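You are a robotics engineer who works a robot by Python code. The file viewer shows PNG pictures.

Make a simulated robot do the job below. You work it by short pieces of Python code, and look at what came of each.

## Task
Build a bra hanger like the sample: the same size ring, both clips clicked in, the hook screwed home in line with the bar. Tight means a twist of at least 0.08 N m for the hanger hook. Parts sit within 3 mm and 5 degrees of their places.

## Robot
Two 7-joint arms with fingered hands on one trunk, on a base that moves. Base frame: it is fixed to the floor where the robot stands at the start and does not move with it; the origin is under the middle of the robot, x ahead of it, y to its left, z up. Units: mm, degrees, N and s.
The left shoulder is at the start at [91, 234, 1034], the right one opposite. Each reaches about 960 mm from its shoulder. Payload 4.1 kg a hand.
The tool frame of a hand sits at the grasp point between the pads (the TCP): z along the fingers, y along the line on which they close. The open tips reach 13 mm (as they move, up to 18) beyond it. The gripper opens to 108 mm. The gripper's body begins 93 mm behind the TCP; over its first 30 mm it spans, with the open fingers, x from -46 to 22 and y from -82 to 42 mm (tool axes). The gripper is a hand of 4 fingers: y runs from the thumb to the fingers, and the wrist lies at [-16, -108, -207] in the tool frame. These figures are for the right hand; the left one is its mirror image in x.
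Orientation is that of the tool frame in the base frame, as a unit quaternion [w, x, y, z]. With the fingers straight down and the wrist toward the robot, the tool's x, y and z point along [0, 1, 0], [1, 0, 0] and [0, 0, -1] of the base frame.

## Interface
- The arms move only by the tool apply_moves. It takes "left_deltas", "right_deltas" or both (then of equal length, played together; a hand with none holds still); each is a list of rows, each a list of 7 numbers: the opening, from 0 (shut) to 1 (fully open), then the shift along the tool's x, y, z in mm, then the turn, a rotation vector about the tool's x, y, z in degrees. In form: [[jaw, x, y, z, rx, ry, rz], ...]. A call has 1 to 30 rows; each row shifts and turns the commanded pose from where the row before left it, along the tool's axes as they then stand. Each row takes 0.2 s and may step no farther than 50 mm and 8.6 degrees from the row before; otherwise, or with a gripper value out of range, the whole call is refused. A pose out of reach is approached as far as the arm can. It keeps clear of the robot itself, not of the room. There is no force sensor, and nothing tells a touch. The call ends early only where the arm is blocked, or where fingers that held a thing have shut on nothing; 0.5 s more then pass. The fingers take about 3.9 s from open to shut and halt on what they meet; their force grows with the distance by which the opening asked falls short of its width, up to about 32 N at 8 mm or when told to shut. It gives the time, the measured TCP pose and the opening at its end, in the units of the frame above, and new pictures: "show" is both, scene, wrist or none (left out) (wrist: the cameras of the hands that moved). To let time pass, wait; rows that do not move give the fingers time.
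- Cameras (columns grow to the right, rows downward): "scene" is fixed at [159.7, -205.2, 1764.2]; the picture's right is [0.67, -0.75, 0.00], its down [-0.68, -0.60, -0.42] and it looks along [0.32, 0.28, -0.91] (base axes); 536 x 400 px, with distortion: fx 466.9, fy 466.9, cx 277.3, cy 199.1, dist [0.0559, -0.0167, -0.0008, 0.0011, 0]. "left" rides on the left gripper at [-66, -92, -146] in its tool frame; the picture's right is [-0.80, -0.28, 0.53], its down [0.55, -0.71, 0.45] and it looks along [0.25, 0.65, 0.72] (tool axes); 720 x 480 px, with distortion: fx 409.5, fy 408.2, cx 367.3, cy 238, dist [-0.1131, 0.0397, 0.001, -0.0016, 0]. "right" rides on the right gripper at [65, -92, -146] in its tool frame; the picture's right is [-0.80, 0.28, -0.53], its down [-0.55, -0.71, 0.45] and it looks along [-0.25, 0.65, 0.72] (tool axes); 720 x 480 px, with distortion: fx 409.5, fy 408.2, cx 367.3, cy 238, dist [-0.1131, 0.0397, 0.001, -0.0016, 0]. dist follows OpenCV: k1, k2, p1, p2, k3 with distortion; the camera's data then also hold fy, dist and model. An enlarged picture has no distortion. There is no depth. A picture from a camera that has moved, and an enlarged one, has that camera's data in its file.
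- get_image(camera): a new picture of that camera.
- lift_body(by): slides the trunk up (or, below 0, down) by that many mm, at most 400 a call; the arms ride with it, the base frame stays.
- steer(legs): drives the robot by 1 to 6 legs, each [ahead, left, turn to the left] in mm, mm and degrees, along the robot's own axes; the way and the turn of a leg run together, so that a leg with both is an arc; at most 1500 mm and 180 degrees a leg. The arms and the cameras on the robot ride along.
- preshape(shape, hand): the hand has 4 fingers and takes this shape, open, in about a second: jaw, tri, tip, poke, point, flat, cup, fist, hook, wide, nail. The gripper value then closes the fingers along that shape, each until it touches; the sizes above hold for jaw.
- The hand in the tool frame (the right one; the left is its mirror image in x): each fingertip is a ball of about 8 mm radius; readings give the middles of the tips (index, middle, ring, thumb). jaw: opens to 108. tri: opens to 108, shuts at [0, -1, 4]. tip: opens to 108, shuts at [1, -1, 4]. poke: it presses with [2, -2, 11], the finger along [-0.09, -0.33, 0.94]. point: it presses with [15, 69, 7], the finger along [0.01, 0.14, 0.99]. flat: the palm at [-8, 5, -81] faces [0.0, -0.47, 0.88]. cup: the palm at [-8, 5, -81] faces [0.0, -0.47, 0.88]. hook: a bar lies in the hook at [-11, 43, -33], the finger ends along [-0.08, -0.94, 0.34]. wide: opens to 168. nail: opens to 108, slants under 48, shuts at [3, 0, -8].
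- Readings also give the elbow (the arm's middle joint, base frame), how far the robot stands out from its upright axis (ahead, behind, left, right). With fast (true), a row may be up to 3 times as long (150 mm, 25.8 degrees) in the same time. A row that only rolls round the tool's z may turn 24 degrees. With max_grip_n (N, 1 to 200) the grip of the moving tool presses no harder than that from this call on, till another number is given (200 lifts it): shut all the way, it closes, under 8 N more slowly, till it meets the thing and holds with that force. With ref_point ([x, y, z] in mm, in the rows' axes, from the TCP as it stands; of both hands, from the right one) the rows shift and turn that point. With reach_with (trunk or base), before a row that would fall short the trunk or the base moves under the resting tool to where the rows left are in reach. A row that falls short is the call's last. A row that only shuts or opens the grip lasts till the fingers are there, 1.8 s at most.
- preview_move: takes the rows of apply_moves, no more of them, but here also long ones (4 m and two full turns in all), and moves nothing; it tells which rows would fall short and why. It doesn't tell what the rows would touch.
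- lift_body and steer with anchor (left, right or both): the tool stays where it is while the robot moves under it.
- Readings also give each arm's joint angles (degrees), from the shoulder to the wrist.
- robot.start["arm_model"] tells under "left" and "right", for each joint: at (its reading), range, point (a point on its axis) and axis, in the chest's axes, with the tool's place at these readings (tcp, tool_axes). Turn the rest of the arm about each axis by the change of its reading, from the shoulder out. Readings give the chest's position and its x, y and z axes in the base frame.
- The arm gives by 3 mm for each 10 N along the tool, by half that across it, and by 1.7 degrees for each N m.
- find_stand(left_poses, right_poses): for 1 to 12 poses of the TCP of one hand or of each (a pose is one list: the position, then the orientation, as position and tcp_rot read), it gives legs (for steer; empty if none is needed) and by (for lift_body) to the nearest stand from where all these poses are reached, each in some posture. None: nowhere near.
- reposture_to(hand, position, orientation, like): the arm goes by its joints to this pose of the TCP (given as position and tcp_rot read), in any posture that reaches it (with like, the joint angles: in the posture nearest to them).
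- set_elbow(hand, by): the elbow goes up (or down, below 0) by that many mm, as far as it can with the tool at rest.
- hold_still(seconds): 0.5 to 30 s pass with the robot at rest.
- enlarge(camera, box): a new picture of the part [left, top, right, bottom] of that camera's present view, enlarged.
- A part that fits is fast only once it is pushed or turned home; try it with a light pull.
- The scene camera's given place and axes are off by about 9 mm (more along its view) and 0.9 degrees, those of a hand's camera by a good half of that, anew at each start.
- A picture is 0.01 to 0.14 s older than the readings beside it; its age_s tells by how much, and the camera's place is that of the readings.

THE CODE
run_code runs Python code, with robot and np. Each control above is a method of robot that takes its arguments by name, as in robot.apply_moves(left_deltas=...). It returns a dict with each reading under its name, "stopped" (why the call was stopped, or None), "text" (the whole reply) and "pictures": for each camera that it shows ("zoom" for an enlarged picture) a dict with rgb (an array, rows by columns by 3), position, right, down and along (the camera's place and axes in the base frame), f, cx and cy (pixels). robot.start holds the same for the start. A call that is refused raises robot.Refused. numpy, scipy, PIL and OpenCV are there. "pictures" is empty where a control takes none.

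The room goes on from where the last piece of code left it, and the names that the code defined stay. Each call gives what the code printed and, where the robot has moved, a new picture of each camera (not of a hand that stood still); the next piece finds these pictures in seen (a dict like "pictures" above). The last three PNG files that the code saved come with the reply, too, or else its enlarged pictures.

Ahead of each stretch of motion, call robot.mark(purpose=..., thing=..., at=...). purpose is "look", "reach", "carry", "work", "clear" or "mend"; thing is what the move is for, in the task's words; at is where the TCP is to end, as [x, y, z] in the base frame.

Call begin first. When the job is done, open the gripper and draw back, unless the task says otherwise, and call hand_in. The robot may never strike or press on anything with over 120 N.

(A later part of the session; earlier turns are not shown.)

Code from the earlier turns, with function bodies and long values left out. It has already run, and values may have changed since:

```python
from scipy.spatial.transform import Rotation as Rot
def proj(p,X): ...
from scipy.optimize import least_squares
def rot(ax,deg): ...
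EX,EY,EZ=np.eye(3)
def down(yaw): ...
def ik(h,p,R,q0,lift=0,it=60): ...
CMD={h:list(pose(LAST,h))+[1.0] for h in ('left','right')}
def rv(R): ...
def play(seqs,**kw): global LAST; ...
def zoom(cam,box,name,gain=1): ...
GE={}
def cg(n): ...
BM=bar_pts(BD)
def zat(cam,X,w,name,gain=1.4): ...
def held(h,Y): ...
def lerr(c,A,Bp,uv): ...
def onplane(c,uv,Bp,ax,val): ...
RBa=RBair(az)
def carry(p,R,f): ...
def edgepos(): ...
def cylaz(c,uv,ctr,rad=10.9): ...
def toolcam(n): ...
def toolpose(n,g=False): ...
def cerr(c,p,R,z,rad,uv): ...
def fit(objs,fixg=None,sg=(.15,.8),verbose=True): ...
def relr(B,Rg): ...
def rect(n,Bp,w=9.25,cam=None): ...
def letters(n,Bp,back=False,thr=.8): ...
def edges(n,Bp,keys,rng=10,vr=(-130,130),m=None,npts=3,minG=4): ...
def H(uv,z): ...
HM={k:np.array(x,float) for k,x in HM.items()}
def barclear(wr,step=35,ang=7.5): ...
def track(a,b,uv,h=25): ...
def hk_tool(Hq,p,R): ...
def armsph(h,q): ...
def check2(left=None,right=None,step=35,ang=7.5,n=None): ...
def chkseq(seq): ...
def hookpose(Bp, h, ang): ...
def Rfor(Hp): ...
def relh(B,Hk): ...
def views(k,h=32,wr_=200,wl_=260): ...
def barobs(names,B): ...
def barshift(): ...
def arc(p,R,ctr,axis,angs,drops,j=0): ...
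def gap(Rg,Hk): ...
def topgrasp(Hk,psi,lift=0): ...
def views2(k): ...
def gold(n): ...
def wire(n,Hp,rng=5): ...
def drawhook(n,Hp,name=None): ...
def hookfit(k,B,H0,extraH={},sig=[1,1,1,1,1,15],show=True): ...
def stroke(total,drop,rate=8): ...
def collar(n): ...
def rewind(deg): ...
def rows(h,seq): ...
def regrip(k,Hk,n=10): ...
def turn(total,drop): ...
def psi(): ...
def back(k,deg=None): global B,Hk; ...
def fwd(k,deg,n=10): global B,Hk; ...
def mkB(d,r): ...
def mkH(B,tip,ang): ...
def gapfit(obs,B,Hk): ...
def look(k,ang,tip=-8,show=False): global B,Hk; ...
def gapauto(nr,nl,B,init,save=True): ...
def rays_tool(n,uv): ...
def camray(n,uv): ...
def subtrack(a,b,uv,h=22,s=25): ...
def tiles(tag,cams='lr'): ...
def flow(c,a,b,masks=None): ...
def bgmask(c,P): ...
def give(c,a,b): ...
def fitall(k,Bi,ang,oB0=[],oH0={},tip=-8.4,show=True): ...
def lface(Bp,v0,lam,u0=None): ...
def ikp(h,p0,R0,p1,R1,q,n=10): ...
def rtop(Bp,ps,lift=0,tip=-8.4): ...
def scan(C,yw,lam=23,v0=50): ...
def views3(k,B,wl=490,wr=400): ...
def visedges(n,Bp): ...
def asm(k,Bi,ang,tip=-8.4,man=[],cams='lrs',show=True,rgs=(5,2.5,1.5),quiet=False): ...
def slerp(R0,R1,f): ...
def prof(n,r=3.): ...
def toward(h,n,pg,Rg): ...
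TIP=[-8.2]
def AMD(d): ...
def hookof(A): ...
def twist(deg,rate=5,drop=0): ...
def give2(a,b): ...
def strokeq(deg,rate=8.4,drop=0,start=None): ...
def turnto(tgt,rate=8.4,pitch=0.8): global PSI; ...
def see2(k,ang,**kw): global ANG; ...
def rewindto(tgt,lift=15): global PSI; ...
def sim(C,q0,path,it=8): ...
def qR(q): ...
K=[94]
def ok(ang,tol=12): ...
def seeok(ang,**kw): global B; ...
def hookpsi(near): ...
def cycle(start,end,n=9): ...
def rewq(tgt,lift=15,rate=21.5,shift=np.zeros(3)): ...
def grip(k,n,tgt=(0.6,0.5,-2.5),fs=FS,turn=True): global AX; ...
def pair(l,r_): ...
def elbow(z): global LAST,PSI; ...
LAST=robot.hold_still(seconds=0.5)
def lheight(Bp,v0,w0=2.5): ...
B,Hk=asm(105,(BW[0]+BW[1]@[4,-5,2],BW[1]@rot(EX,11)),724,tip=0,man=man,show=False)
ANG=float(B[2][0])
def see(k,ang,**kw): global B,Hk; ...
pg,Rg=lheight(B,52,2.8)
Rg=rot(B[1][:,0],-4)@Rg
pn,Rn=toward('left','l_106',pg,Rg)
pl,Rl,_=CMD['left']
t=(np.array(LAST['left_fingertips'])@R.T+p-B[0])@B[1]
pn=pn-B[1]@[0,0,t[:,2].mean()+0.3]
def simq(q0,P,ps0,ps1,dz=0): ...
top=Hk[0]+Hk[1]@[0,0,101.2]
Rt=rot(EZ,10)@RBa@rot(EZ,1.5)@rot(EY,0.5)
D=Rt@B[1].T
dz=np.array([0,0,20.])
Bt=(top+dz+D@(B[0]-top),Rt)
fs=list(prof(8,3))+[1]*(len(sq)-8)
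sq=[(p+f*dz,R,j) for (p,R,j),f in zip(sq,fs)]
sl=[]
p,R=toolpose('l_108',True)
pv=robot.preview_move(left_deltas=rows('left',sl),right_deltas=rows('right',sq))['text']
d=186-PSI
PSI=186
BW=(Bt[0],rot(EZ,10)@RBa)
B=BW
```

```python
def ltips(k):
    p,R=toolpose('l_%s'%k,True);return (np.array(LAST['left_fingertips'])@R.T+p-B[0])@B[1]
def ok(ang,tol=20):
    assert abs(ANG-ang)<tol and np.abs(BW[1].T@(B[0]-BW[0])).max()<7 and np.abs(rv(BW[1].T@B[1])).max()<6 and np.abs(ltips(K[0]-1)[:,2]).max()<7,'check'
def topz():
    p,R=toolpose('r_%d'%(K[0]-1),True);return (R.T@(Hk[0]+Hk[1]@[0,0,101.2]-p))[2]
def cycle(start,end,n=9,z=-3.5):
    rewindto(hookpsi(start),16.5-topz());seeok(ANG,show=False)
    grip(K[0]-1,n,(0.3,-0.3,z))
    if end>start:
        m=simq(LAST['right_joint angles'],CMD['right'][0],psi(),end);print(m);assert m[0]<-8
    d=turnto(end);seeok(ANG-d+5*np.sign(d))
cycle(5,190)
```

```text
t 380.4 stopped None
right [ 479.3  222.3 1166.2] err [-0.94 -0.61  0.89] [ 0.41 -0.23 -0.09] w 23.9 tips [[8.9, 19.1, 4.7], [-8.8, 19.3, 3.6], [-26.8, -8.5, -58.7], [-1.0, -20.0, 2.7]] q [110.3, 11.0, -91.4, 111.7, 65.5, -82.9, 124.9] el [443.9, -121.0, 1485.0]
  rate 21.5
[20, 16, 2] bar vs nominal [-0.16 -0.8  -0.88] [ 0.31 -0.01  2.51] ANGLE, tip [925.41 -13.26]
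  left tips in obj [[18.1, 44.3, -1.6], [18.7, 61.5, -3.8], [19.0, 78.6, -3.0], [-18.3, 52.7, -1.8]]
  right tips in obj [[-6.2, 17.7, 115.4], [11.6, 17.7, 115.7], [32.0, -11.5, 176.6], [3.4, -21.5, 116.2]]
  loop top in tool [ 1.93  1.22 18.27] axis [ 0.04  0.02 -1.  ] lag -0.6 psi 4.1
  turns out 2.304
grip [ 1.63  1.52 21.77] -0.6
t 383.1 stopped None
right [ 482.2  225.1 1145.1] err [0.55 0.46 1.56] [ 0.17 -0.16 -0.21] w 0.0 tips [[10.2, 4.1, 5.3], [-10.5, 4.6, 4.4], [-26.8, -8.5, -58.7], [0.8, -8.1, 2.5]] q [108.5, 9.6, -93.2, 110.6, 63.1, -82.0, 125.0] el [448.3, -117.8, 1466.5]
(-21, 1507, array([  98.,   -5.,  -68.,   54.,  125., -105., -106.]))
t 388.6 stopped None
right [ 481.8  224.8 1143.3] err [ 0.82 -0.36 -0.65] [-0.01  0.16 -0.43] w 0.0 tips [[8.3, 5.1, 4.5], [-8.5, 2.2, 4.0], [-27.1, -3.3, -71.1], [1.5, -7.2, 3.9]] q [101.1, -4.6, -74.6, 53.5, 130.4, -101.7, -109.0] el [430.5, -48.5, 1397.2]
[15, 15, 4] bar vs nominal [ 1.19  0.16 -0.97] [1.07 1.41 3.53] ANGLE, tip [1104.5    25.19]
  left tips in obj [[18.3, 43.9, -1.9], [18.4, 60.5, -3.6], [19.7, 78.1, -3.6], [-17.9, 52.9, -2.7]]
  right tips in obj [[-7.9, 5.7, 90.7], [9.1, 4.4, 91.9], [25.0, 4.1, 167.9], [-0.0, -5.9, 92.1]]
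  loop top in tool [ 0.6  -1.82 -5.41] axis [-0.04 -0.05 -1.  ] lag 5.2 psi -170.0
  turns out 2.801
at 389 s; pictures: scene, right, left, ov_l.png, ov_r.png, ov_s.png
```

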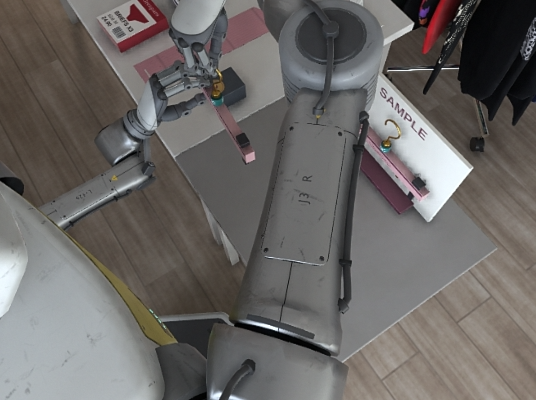

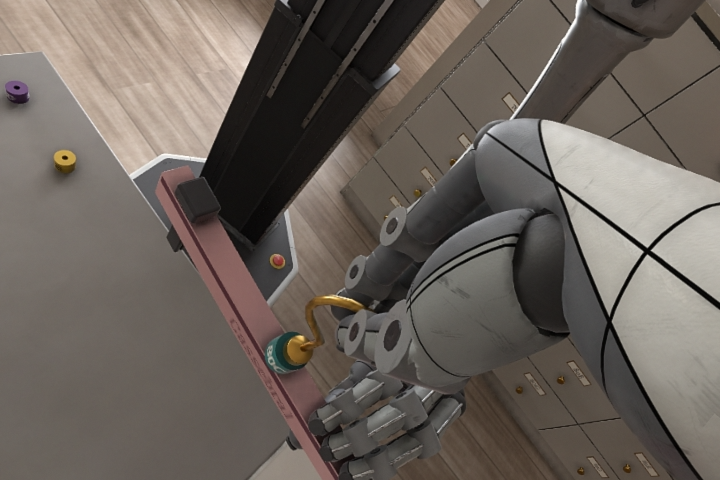

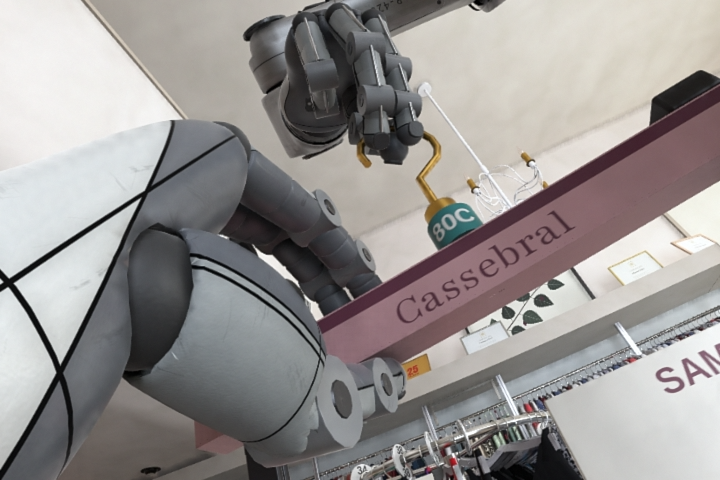

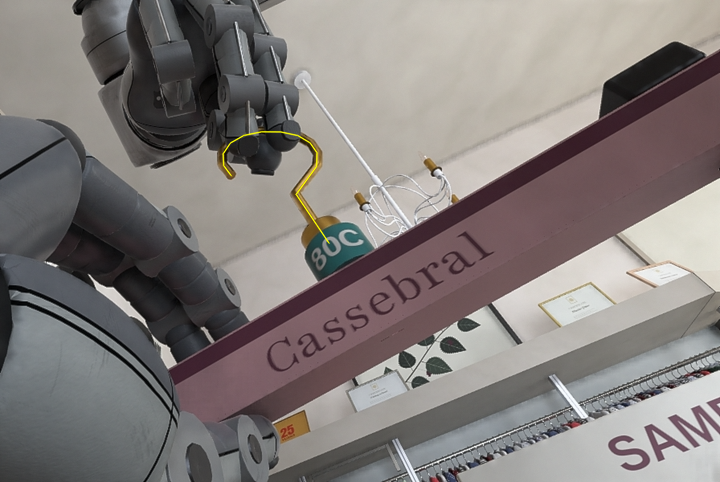

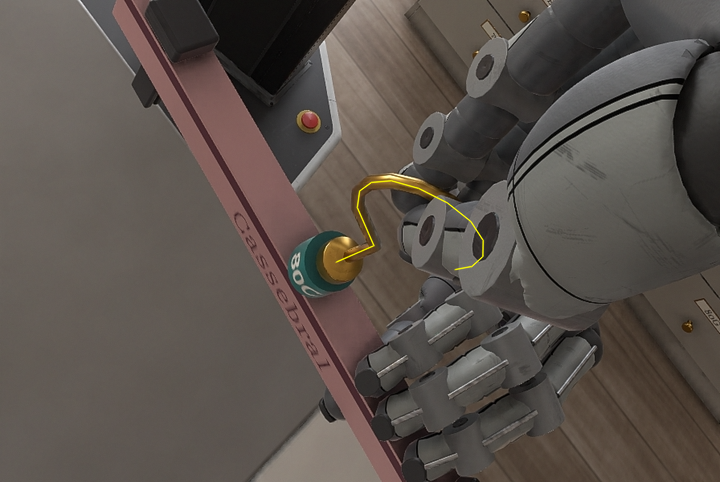

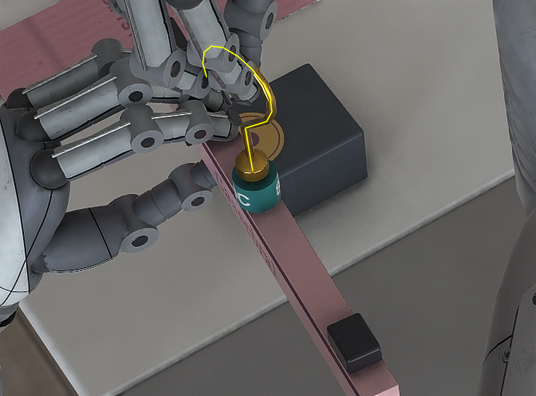

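```python
for i in range(2): cycle(5,190,z=-4)
```

```text
t 393.4 stopped None
right [ 480.2  223.2 1166.6] err [-0.78 -1.96  0.74] [ 0.17 -0.16 -0.17] w 22.0 tips [[9.2, 19.1, 4.0], [-8.4, 19.4, 4.4], [-27.1, -7.9, -60.1], [-0.7, -19.6, 2.8]] q [102.2, 9.8, -85.1, 110.8, 60.9, -91.4, 120.2] el [455.4, -130.5, 1428.5]
  rate 21.5
[20, 15, 0] bar vs nominal [-1.87 -1.71 -1.46] [-0.13 -0.02  0.83] ANGLE, tip [1105.52  -27.41]
  left tips in obj [[18.2, 43.6, -1.2], [17.8, 61.8, -3.0], [18.4, 78.9, -2.1], [-17.9, 52.0, -1.4]]
  right tips in obj [[12.2, -20.1, 117.6], [-5.4, -20.4, 116.9], [-25.0, 7.3, 181.0], [2.3, 18.6, 118.4]]
  loop top in tool [-3.25 -1.04 20.08] axis [ 0.01  0.01 -1.  ] lag -0.0 psi 4.3
  turns out 2.804
grip [-3.55 -0.74 24.08] -0.0
t 395.9 stopped None
right [ 481.2  220.1 1141.5] err [ 0.69 -1.46 -0.28] [-0.08 -0.08 -0.03] w 0.0 tips [[8.5, 5.9, 3.9], [-9.0, 4.3, 4.1], [-27.0, -6.3, -61.3], [1.4, -6.5, 2.7]] q [100.8, 9.4, -87.8, 111.0, 58.6, -90.2, 121.4] el [457.4, -130.4, 1419.1]
(-33, 1452, array([  97.,   -5.,  -67.,   56.,  123., -105., -104.]))
t 401.4 stopped None
right [ 480.9  221.1 1141.3] err [ 1.06 -0.98 -0.89] [ 0.25 -0.06 -0.18] w 0.0 tips [[8.5, 5.9, 3.9], [-9.1, 2.1, 4.5], [-26.5, -5.7, -70.3], [1.5, -4.5, 3.9]] q [100.3, -3.6, -74.1, 55.7, 129.3, -101.2, -108.3] el [431.0, -54.1, 1391.3]
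[15, 14, 2] bar vs nominal [-2.   -2.27 -0.98] [1.43 1.22 1.4 ] ANGLE, tip [1277.84   -0.29]
  left tips in obj [[18.1, 43.7, -0.6], [18.9, 61.3, -4.2], [18.9, 80.1, -4.9], [-17.8, 52.4, -3.3]]
  right tips in obj [[8.8, -3.3, 91.7], [-9.3, -3.2, 91.4], [-26.7, -1.4, 166.5], [-0.2, 5.4, 92.1]]
  loop top in tool [ 0.52  0.54 -5.37] axis [-0.01 -0.03 -1.  ] lag 11.9 psi -170.0
  turns out 3.283
t 406.2 stopped None
right [ 480.6  221.  1163.3] err [ 0.76 -1.08 -0.76] [ 0.24 -0.09 -0.16] w 22.3 tips [[8.2, 18.6, 5.4], [-8.7, 18.5, 3.8], [-26.9, -7.4, -60.3], [-1.2, -18.8, 3.9]] q [109.6, 9.4, -90.4, 110.0, 67.6, -86.9, 128.9] el [442.9, -111.6, 1475.6]
  rate 21.5
[20, 15, 3] bar vs nominal [-1.88 -0.9  -1.19] [ 0.62 -0.62  1.35] ANGLE, tip [1278.73   -7.64]
  left tips in obj [[17.8, 43.8, -0.4], [18.4, 61.4, -3.8], [19.8, 79.1, -3.1], [-18.2, 52.4, -2.0]]
  right tips in obj [[-6.2, 20.4, 112.8], [10.7, 20.3, 113.9], [30.7, -5.2, 177.6], [3.1, -17.0, 114.3]]
  loop top in tool [ 1.6  -1.74 16.92] axis [ 0.03 -0.01 -1.  ] lag -0.1 psi -1.9
  turns out 3.285
grip [ 1.3  -1.44 20.92] -0.1
t 408.9 stopped None
right [ 479.2  222.2 1142.2] err [ 0.76 -1.23 -0.94] [ 0.08 -0.08 -0.28] w 0.0 tips [[10.7, 4.2, 5.3], [-9.3, 4.4, 3.6], [-26.9, -7.4, -60.3], [1.0, -8.2, 3.9]] q [108.8, 8.0, -92.7, 109.6, 66.1, -85.8, 130.3] el [444.1, -107.7, 1463.6]
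(-21, 1510, array([  98.,   -4.,  -69.,   56.,  125., -102., -103.]))
t 414.4 stopped None
right [ 479.7  222.4 1142.6] err [ 1.9  -1.58 -0.97] [ 0.09 -0.07 -0.34] w 0.0 tips [[10.0, 2.3, 3.3], [-9.1, 1.9, 3.9], [-27.6, -4.4, -71.0], [1.1, -7.4, 3.6]] q [101.2, -3.7, -75.4, 55.5, 130.9, -100.6, -108.7] el [429.6, -53.5, 1397.7]
[15, 15, 3] bar vs nominal [-0.4  -0.47 -0.78] [0.9  1.14 2.07] ANGLE, tip [1468.83    4.43]
  left tips in obj [[17.6, 43.7, -0.5], [18.5, 61.3, -3.8], [19.3, 79.6, -3.5], [-16.8, 52.7, -2.9]]
  right tips in obj [[-9.2, 3.7, 91.6], [9.9, 3.7, 91.3], [27.2, 0.8, 166.7], [-0.1, -5.8, 91.8]]
  loop top in tool [ 0.71 -2.   -6.02] axis [-0.02 -0.04 -1.  ] lag 1.2 psi -170.0
  turns out 3.813
at 414 s; pictures: scene, ov_l.png, ov_r.png, ov_s.png
```

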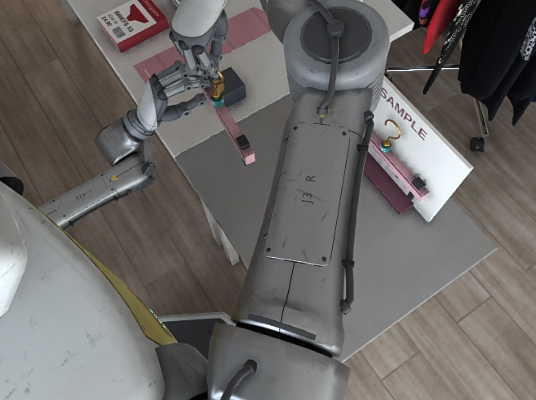

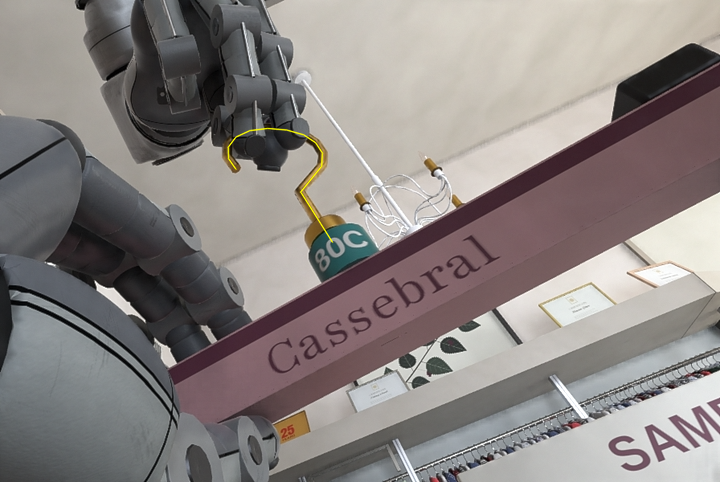

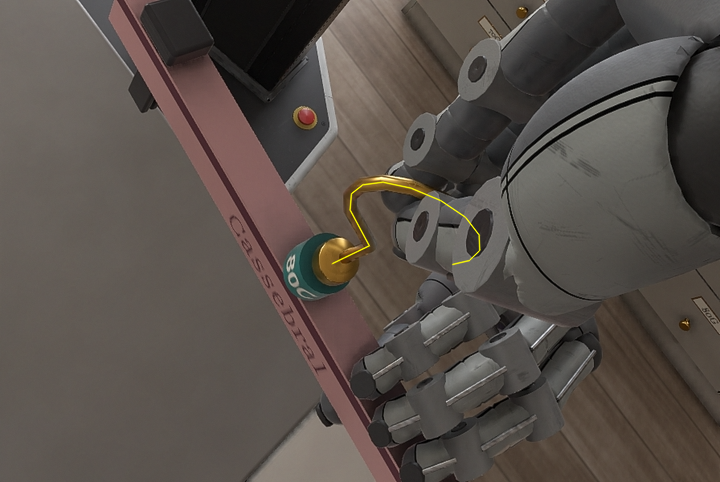

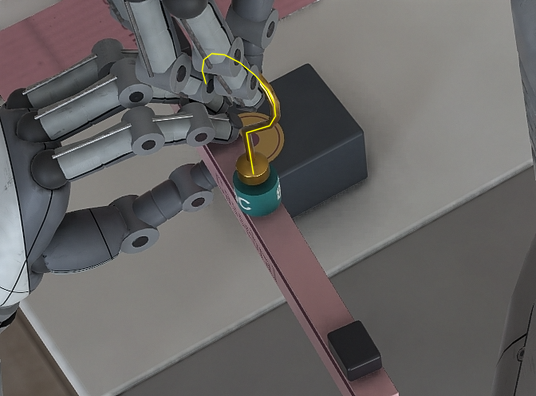

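```python
rewindto(hookpsi(8),16.5-topz());seeok(ANG,show=False)
GB=[395,175,515,255];zoom('left',GB,'l_gA',1.5)
grip(K[0]-1,10,(0.4,-0.5,3.3))
seeok(ANG,show=False)
```

```text
t 419.1 stopped None
right [ 479.8  221.3 1165.3] err [ 2.   -2.68 -0.78] [ 0.07  0.09 -0.39] w 22.1 tips [[8.3, 17.9, 4.1], [-8.8, 18.6, 4.6], [-26.9, -7.0, -60.0], [-1.4, -18.3, 2.7]] q [102.7, 11.3, -86.1, 112.3, 60.1, -88.4, 117.8] el [460.5, -136.7, 1437.4]
  rate 21.5
[20, 16, 0] bar vs nominal [-1.2  -1.75 -2.51] [ 0.54 -0.19  1.01] ANGLE, tip [1469.44   14.3 ]
  left tips in obj [[17.5, 44.0, -0.0], [18.0, 61.6, -3.3], [18.6, 79.9, -2.9], [-17.6, 52.4, -1.8]]
  right tips in obj [[7.7, -17.5, 116.0], [-9.4, -17.9, 115.2], [-28.3, 8.2, 179.4], [-1.6, 18.9, 117.1]]
  loop top in tool [ 0.14  0.48 18.68] axis [ 0.02  0.   -1.  ] lag -0.8 psi 8.5
  turns out 3.815
grip [-0.26  0.98 15.38] -0.8
t 422.0 stopped None
right [ 480.5  220.6 1149.2] err [ 1.69 -3.27 -1.51] [ 0.07  0.09 -0.39] w 0.0 tips [[9.4, 6.0, 4.0], [-8.7, 5.5, 3.9], [-26.3, -6.6, -65.5], [1.5, -8.9, 3.1]] q [101.4, 10.7, -87.5, 111.9, 58.2, -87.4, 117.4] el [459.8, -138.8, 1427.0]
[18, 14, 0] bar vs nominal [-0.25 -1.72 -1.92] [-0.06  0.11  1.34] ANGLE, tip [ 1469.89 -1472.95]
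  left tips in obj [[17.3, 44.0, 0.0], [18.0, 61.7, -3.1], [18.0, 79.9, -2.6], [-17.8, 52.5, -1.9]]
  right tips in obj [[9.3, -6.5, 100.1], [-8.8, -6.0, 99.8], [-27.6, 6.7, 168.8], [1.4, 8.4, 100.7]]
  loop top in tool [ 0.1  -0.47  2.64] axis [ 0.02  0.01 -1.  ] lag 0.2 psi 9.3
  turns out 3.816
at 422 s; pictures: scene, right, r_117.png, l_117.png, s_117.png
```

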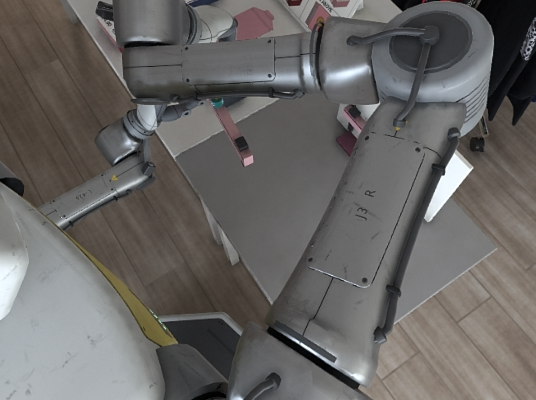

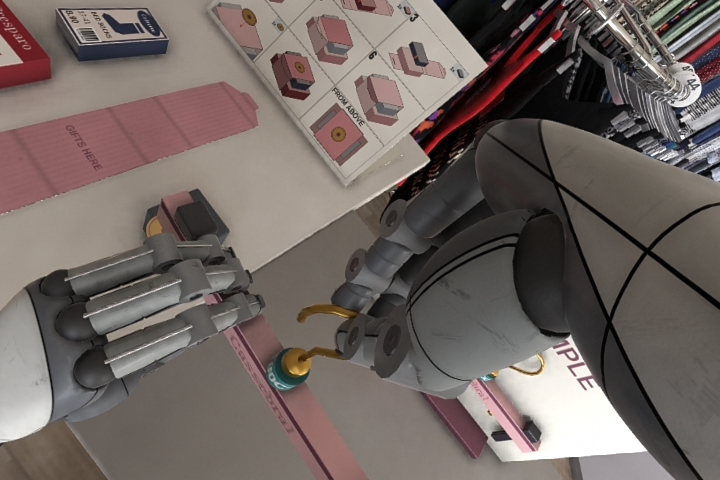

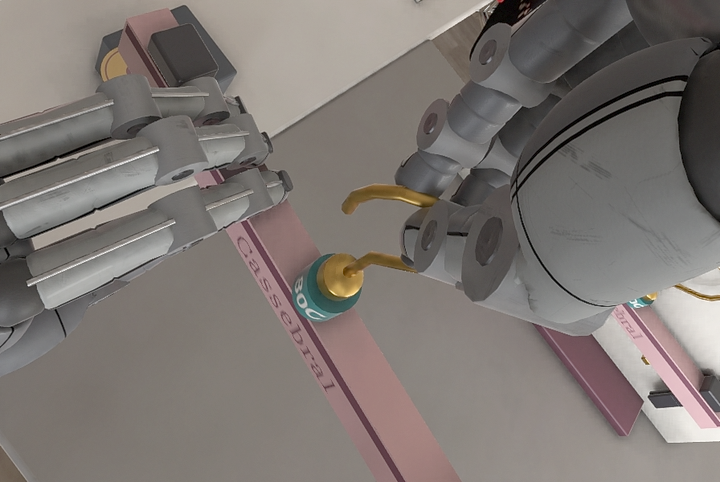

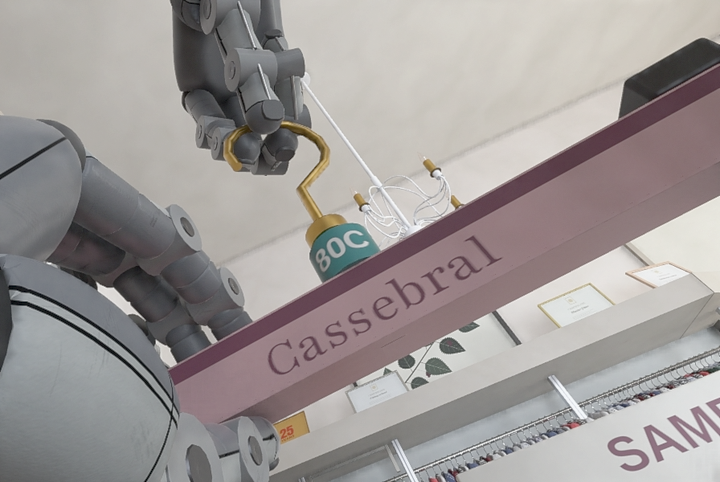

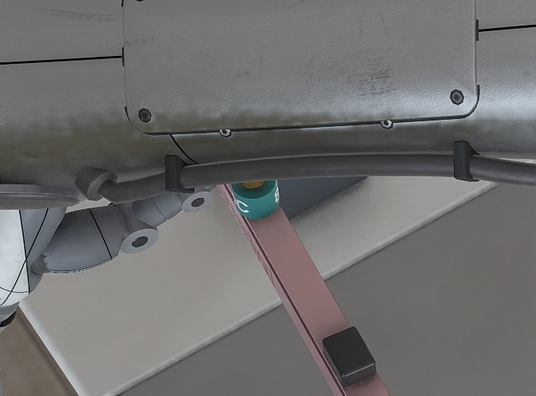

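```python
def seefree(ang,tip,**kw):
    # as see2, but the hook's height is fitted too (the left camera looks from below, the right from above)
    global AMD,hookof,B,Hk,ANG
    k=K[0];K[0]+=1;sv=AMD,hookof
    zat('right',BW[0]+BW[1]@[60,0,0],440,'r_%s'%k,1.4);zoom('left',[230,40,720,400],'l_%s'%k,1.5);zat('scene',BW[0]+BW[1]@[40,-20,0],140,'s_%s'%k,1.2)
    TIP[0]=tip;B,Hk=asm(k,B,ang,tip=0,show=False,quiet=True)
    B1,Hk=hookfit(k,B,Hk,sig=[2,2,4,1.5,1.5,15],show=False);M=B1[1].T@Hk[1];a=np.degrees(np.arctan2(M[2,0],M[1,0]));ANG=ang+(a-ang+180)%360-180;B=(B1[0],B1[1],np.array([ANG,0]))
    drawhook('r_%s'%k,Hk,'ov_r');drawhook('l_%s'%k,Hk,'ov_l');zoom('left',GB,'l_g%s'%k,1.5)
PSI=psi();sq=strokeq(PSI-110,8.4,-0.3);n=len(sq);lf=[0]*(n-5)+[.4,1,1.8,2.5,3];sq=[(p+[0,0,l],R,j) for (p,R,j),l in zip(sq,lf)]
print(simq(LAST['right_joint angles'],CMD['right'][0],PSI,110))
r=play({'right':sq});PSI=110
seefree(ANG+98,-3)
```

```text
(-35, 1450, array([ 98.,  20., -82.,  99., 108., -44., -17.]))
t 425.4 stopped None
right [ 480.9  222.6 1152.9] err [ 2.44 -2.19 -1.11] [ 0.02 -0.11 -0.08] w 0.0 tips [[9.8, 6.2, 4.5], [-10.0, 5.8, 4.2], [-26.9, -5.4, -70.8], [0.8, -8.3, 2.9]] q [97.8, 20.8, -81.8, 99.2, 108.1, -44.4, -18.6] el [469.4, -209.5, 1428.4]
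[14, 8, 6] bar vs nominal [-0.77  0.92 -1.93] [1.08 0.4  1.73] ANGLE, tip [1568.46   40.2 ]
  left tips in obj [[18.6, 43.7, -1.1], [19.3, 61.3, -4.6], [19.4, 79.6, -4.5], [-16.5, 52.3, -3.2]]
  right tips in obj [[10.5, -5.7, 99.7], [-9.3, -6.0, 100.7], [-24.0, 5.6, 176.1], [1.0, 8.5, 101.4]]
  loop top in tool [-0.52  0.12  3.28] axis [-0.04  0.01 -1.  ] lag 2.2 psi 110.0
  resid s_118 ('k9', 'k10') [-0.51]
  groups {'l[336.3 273.2 948.4]': array([-0.07, -0.04, -0.06, -1.51,  0.38, -0.84]), 'r[ 450.3  115.1 1299.7]': array([ 0.01, -0.08, -0.08, -0.67, -0.43, -0.56])}
[9, 2] [6, 6, 6]
bar vs level [ 36.62 -10.92 -20.5 ] [10.    0.08  0.77]
hook tip (up,left,front) [-0.62 -0.98 -0.03] lean left,front [ 1.99 -0.59] open side angle 129.8
loop top in tool [-0.19 -0.53  1.53] axis [-0.04  0.03 -1.  ] open side [ 1.    0.02 -0.04] tool-cmd [ 2.27 -1.41 -0.67]
at 425 s; pictures: scene, right, ov_r.png, ov_l.png, l_g118.png
```

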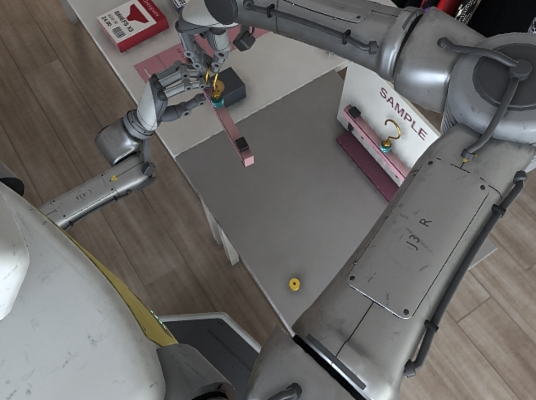

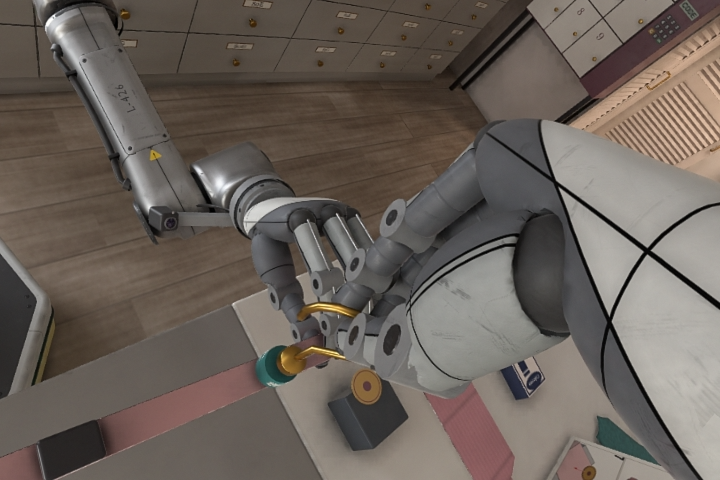

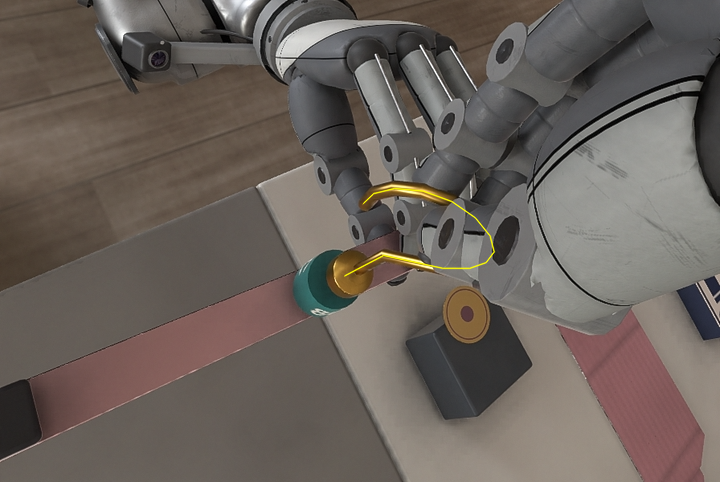

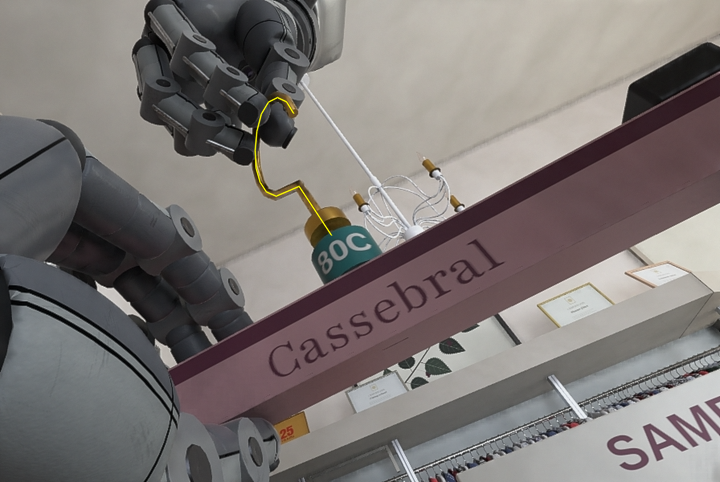

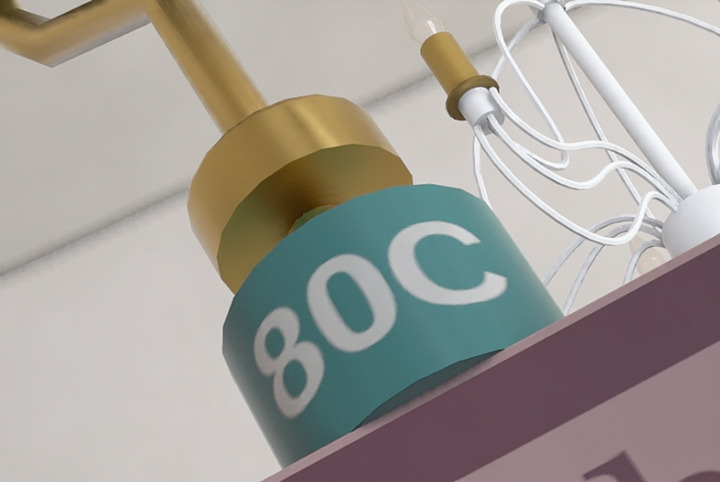

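```python
pr,Rr,_=CMD['right'];u_=B[1][:,0]
r=play({'right':[(pr+u_*x,Rr,0) for x in (1.5,3.2)]})
seefree(ANG,2.5)
```

```text
t 426.3 stopped None
right [ 479.9  221.5 1156. ] err [ 1.42 -3.32 -1.21] [-0.09 -0.13 -0.19] w 0.0 tips [[9.9, 5.3, 4.8], [-10.5, 3.3, 1.9], [-26.9, -5.4, -70.8], [2.0, -4.6, 2.2]] q [98.6, 21.0, -82.2, 99.2, 109.0, -44.0, -18.8] el [470.1, -210.2, 1427.1]
[13, 8, 5] bar vs nominal [ 7.72  3.32 -9.15] [-0.07 -2.39  0.43] ANGLE, tip [1556.63   67.  ]
  left tips in obj [[16.5, 44.7, 0.4], [16.6, 62.4, -2.5], [16.7, 80.6, -1.3], [-18.8, 52.4, -0.0]]
  right tips in obj [[11.9, -4.4, 88.0], [-8.4, -7.4, 90.4], [-28.7, -1.1, 162.4], [1.7, 3.3, 90.1]]
  loop top in tool [-0.25 -1.41 -8.83] axis [ 0.02  0.03 -1.  ] lag 14.3 psi 110.0
  groups {'l[336.3 273.4 948.5]': array([-0.12, -0.02, -0.01, -1.26,  0.59, -2.06]), 'r[ 450.2  115.2 1301.7]': array([-0.07, -0.04, -0.08, -0.39, -0.96, -0.68])}
[9, 2] [4, 6, 6]
bar vs level [ 35.59 -11.12 -19.32] [10.61 -0.57  1.07]
hook tip (up,left,front) [ 14.9   -8.65 -10.17] lean left,front [5.96 4.53] open side angle 125.5
loop top in tool [ 0.46  0.34 -9.8 ] axis [-0.01  0.15 -0.99] open side [ 1.    0.09 -0.  ] tool-cmd [ 1.91 -1.18 -1.51]
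at 426 s; pictures: scene, right, ov_r.png, ov_l.png, l_g119.png
```

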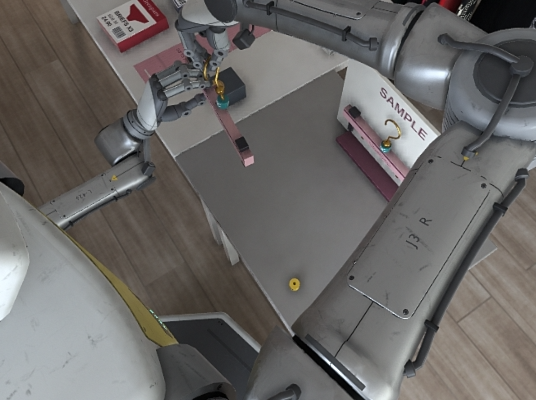

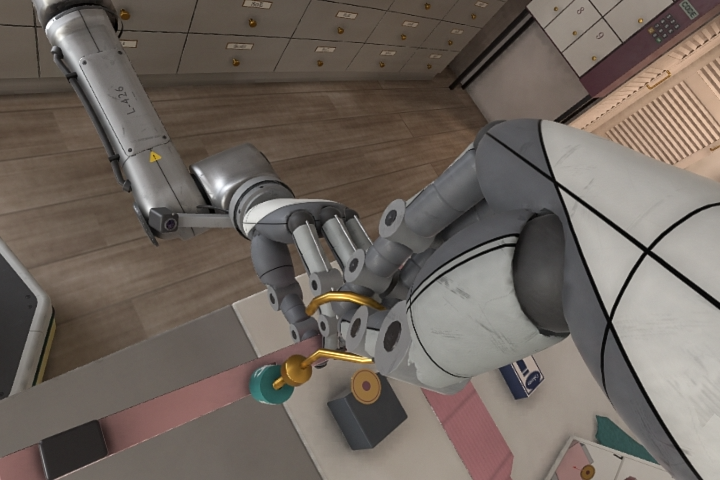

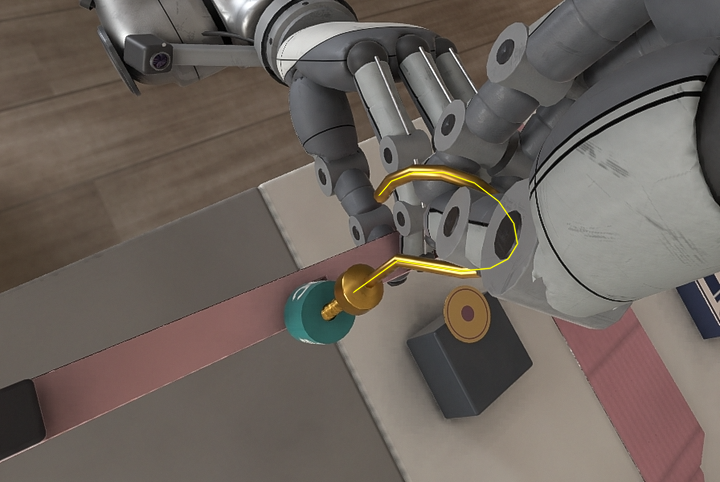

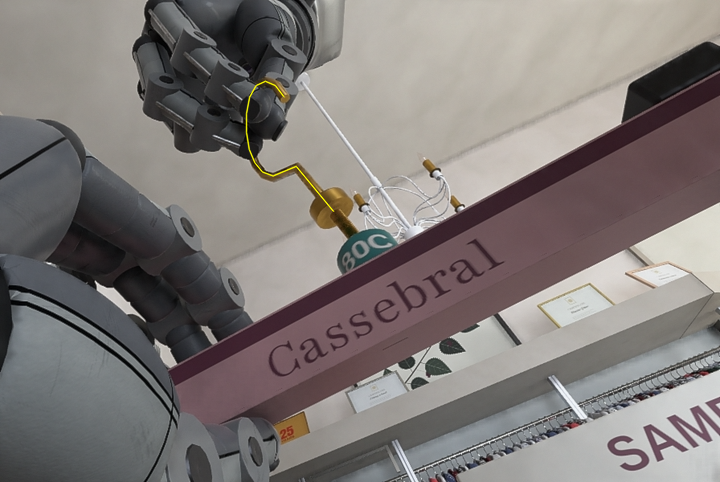

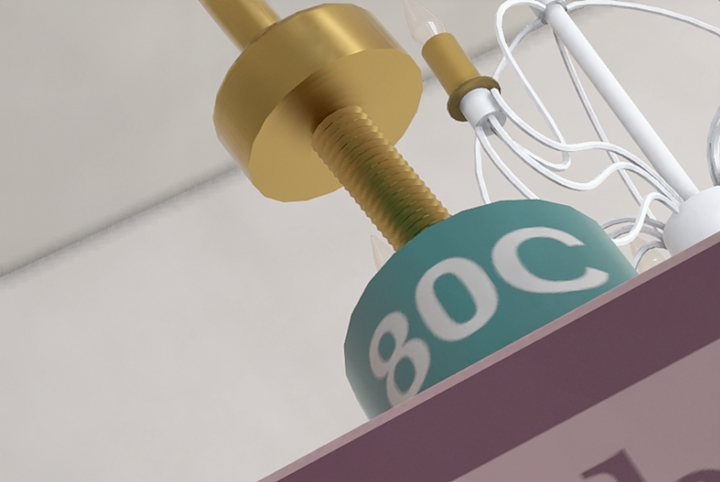

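```python
X=Hk[0]
zat('right',X,80,'r_c119',1.5);zat('scene',X,36,'s_c119',1.2);zat('left',X+[0,0,5],120,'l_c119',1.5)
```

```text
at 426 s; pictures: r_c119.png, s_c119.png, l_c119.png
```

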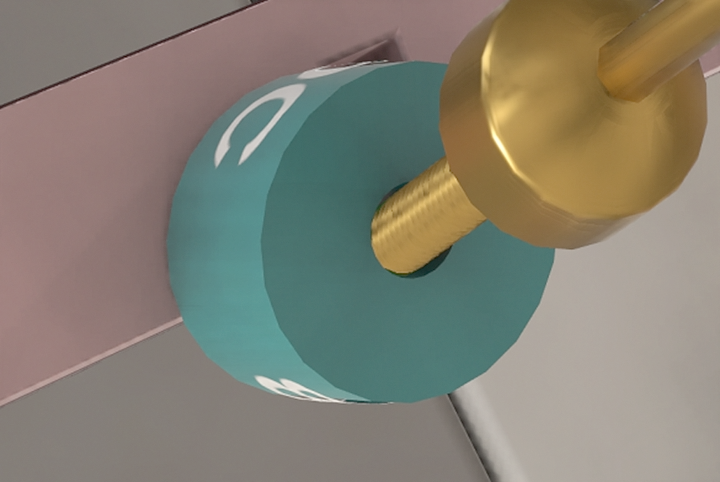

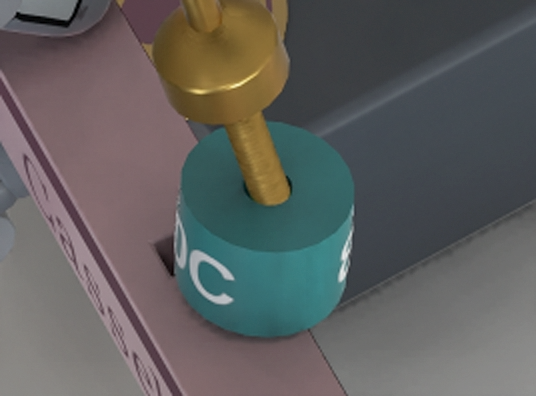

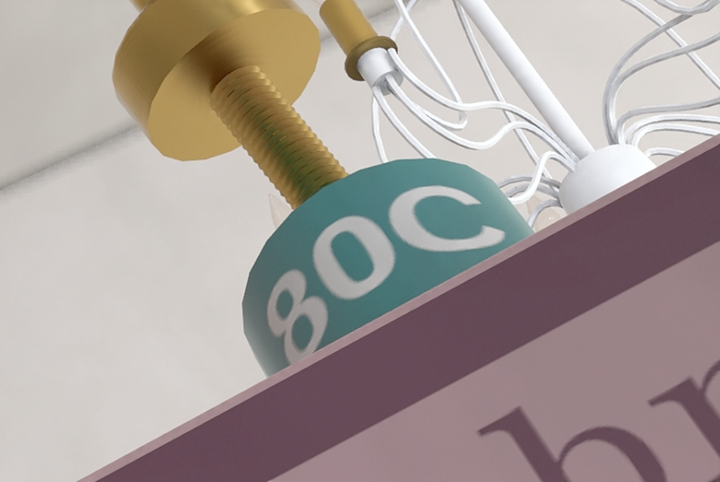

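```python
def ringfit(obs,B,init):
    Rg=(B[0]+B[1]@[12.9,*init],B[1][:,[1,2,0]])
    fix=dict(GE)
    def f(x):
        p=Rg[0]+Rg[1]@x[:3];R=Rg[1]@Rot.from_rotvec(np.radians([x[3],x[4],0])).as_matrix()
        return np.r_[[cerr(cg(n),p,R,z,rad,w)/(.4 if n[0]=='s' else .15) for n,z,rad,ws in obs for w in ws],x[2]/.4,x[3:]/1.5]
    s=least_squares(f,np.zeros(5),loss='soft_l1');print('ring left,front,up',s.x[:3]+[*init,0],'tilt',s.x[3:],'rms',np.sqrt((s.fun**2).mean()).round(2));return s.x[:2]+init
ro=[('r_c119',16,11,[(261,240),(264,187),(283,137),(316,96),(362,70),(412,61),(554,260),(540,310),(510,358),(470,390),(425,403),(372,402),(325,380),(290,343),(268,293)]),
    ('r_c119',0,11,[(167,255),(174,203),(197,147),(172,300),(200,345)]),
    ('l_c119',16,11,[(243,305),(250,273),(275,232),(316,195),(365,168),(410,158),(450,162),(483,178)]),
    ('s_c119',16,11,[(181,190),(195,150),(300,128),(345,160),(354,190),(335,228),(290,250),(240,248),(200,227)]),('s_c119',0,11,[(178,290),(215,325),(260,336),(310,326),(342,295)])]
rg=ringfit(ro,B,np.array([-6.,-8]))
c=cg('s_c119');print('hole corner in scene',proj(c,B[0]+B[1]@BM['hLf']),' right',proj(cg('r_c119'),B[0]+B[1]@BM['hLf']))
oH=[('r_c119',{('circ',24.3,8):[(440,110),(446,165),(470,207),(520,240),(570,248),(612,234)],('tip','c0'):[(408,236),(465,191)]}),
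    ('l_c119',{('circ',24.3,8):[(146,120),(160,156),(185,161),(235,150),(293,108),(318,60),(319,25),(300,6),(255,8),(205,35),(165,75)],('tip','c0'):[(318,192),(240,88)]}),
    ('s_c119',{('tip','c0'):[(268,190),(246,125)]})]
oH+=[(n,wire(n,Hk,2)) for n in ('l_119','r_119','s_119')]
sv=dict(GE);ob,_=barobs(['l_119','r_119'],B)
B1,H1=fit([(BM,None,B,ob+[('s_c119',{'hLf':(152,243)}),('r_c119',{'hLf':(391,35)})],[2,2,2,1,.5,1]),(HM,None,Hk,oH,[5,5,5,5,5,15])]);relh(B1,H1)
rg=ringfit(ro,B1,np.array([-6.,-8]))
```

```text
ring left,front,up [-7.31 -9.29  0.77] tilt [4.77 1.66] rms 2.49
hole corner in scene [[149.87 250.61]]  right [[370.02  47.05]]
  resid l_119 ('Lft', 'Rft') [-0.22 -0.39 -0.7 ]
  resid r_119 ('Lbt', 'Rbt') [-0.09 -0.19 -0.46]
  groups {'l[336.3 273.4 948.5]': array([-0.11,  0.  ,  0.05, -1.78,  1.02, -1.03]), 'r[ 450.2  115.2 1301.7]': array([-0.15, -0.17, -0.1 ,  0.04, -1.15, -1.96])}
hook tip (up,left,front) [ 13.65  -8.98 -10.88] lean left,front [6.01 5.33] open side angle 125.4
ring left,front,up [-7.91 -8.13 -0.02] tilt [8.87 0.08] rms 1.55
at 426 s; pictures: none, as the robot has not moved
```

```python
B=(B1[0],B1[1],B[2]);Hk=H1
def hookmove(Hc,steps):
    # steps: (share of the straightening about the loop's top, shift in bar axes, turn about the hook's axis)
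    top=Hc[0]+Hc[1]@[0,0,101.2];ax=np.cross(Hc[1][:,2],B[1][:,0]);an=np.degrees(np.arcsin(np.linalg.norm(ax)));ax/=np.linalg.norm(ax);pr,Rr,_=CMD['right'];out=[]
    for f,s,t in steps:
        D=rot(ax,an*f)@rot(Hc[1][:,2],t);out.append((top+B[1]@np.array(s,float)+D@(pr-top),D@Rr,0))
    return out
sq=hookmove(Hk,[(.08,[-.3,0,.3],0),(.2,[-1.3,0,.8],0),(.36,[-3,0,1],0),(.52,[-4.8,0,1],0),(.62,[-6,0,1],0)])
robot.mark(purpose='mend',thing='ring',at=[float(x) for x in sq[-1][0]])
r=play({'right':sq})
def close3(k,X):
    zat('right',X,90,'r_c%s'%k,1.5);zat('scene',X,40,'s_c%s'%k,1.2);zat('left',X+[0,0,5],120,'l_c%s'%k,1.5)
close3(120,B[0]+B[1]@[27,-2,-2])
```

```text
t 427.8 stopped None
right [ 479.7  223.5 1150.1] err [ 2.38 -2.13 -1.21] [-0.02 -0.39 -0.15] w 0.0 tips [[8.5, 5.0, 3.7], [-9.8, 1.3, 3.4], [-26.9, -5.4, -70.8], [2.0, -4.6, 2.2]] q [95.2, 22.3, -81.1, 100.6, 108.3, -40.8, -20.6] el [474.0, -223.0, 1413.4]
at 428 s; pictures: scene, right, r_c120.png, s_c120.png, l_c120.png
```

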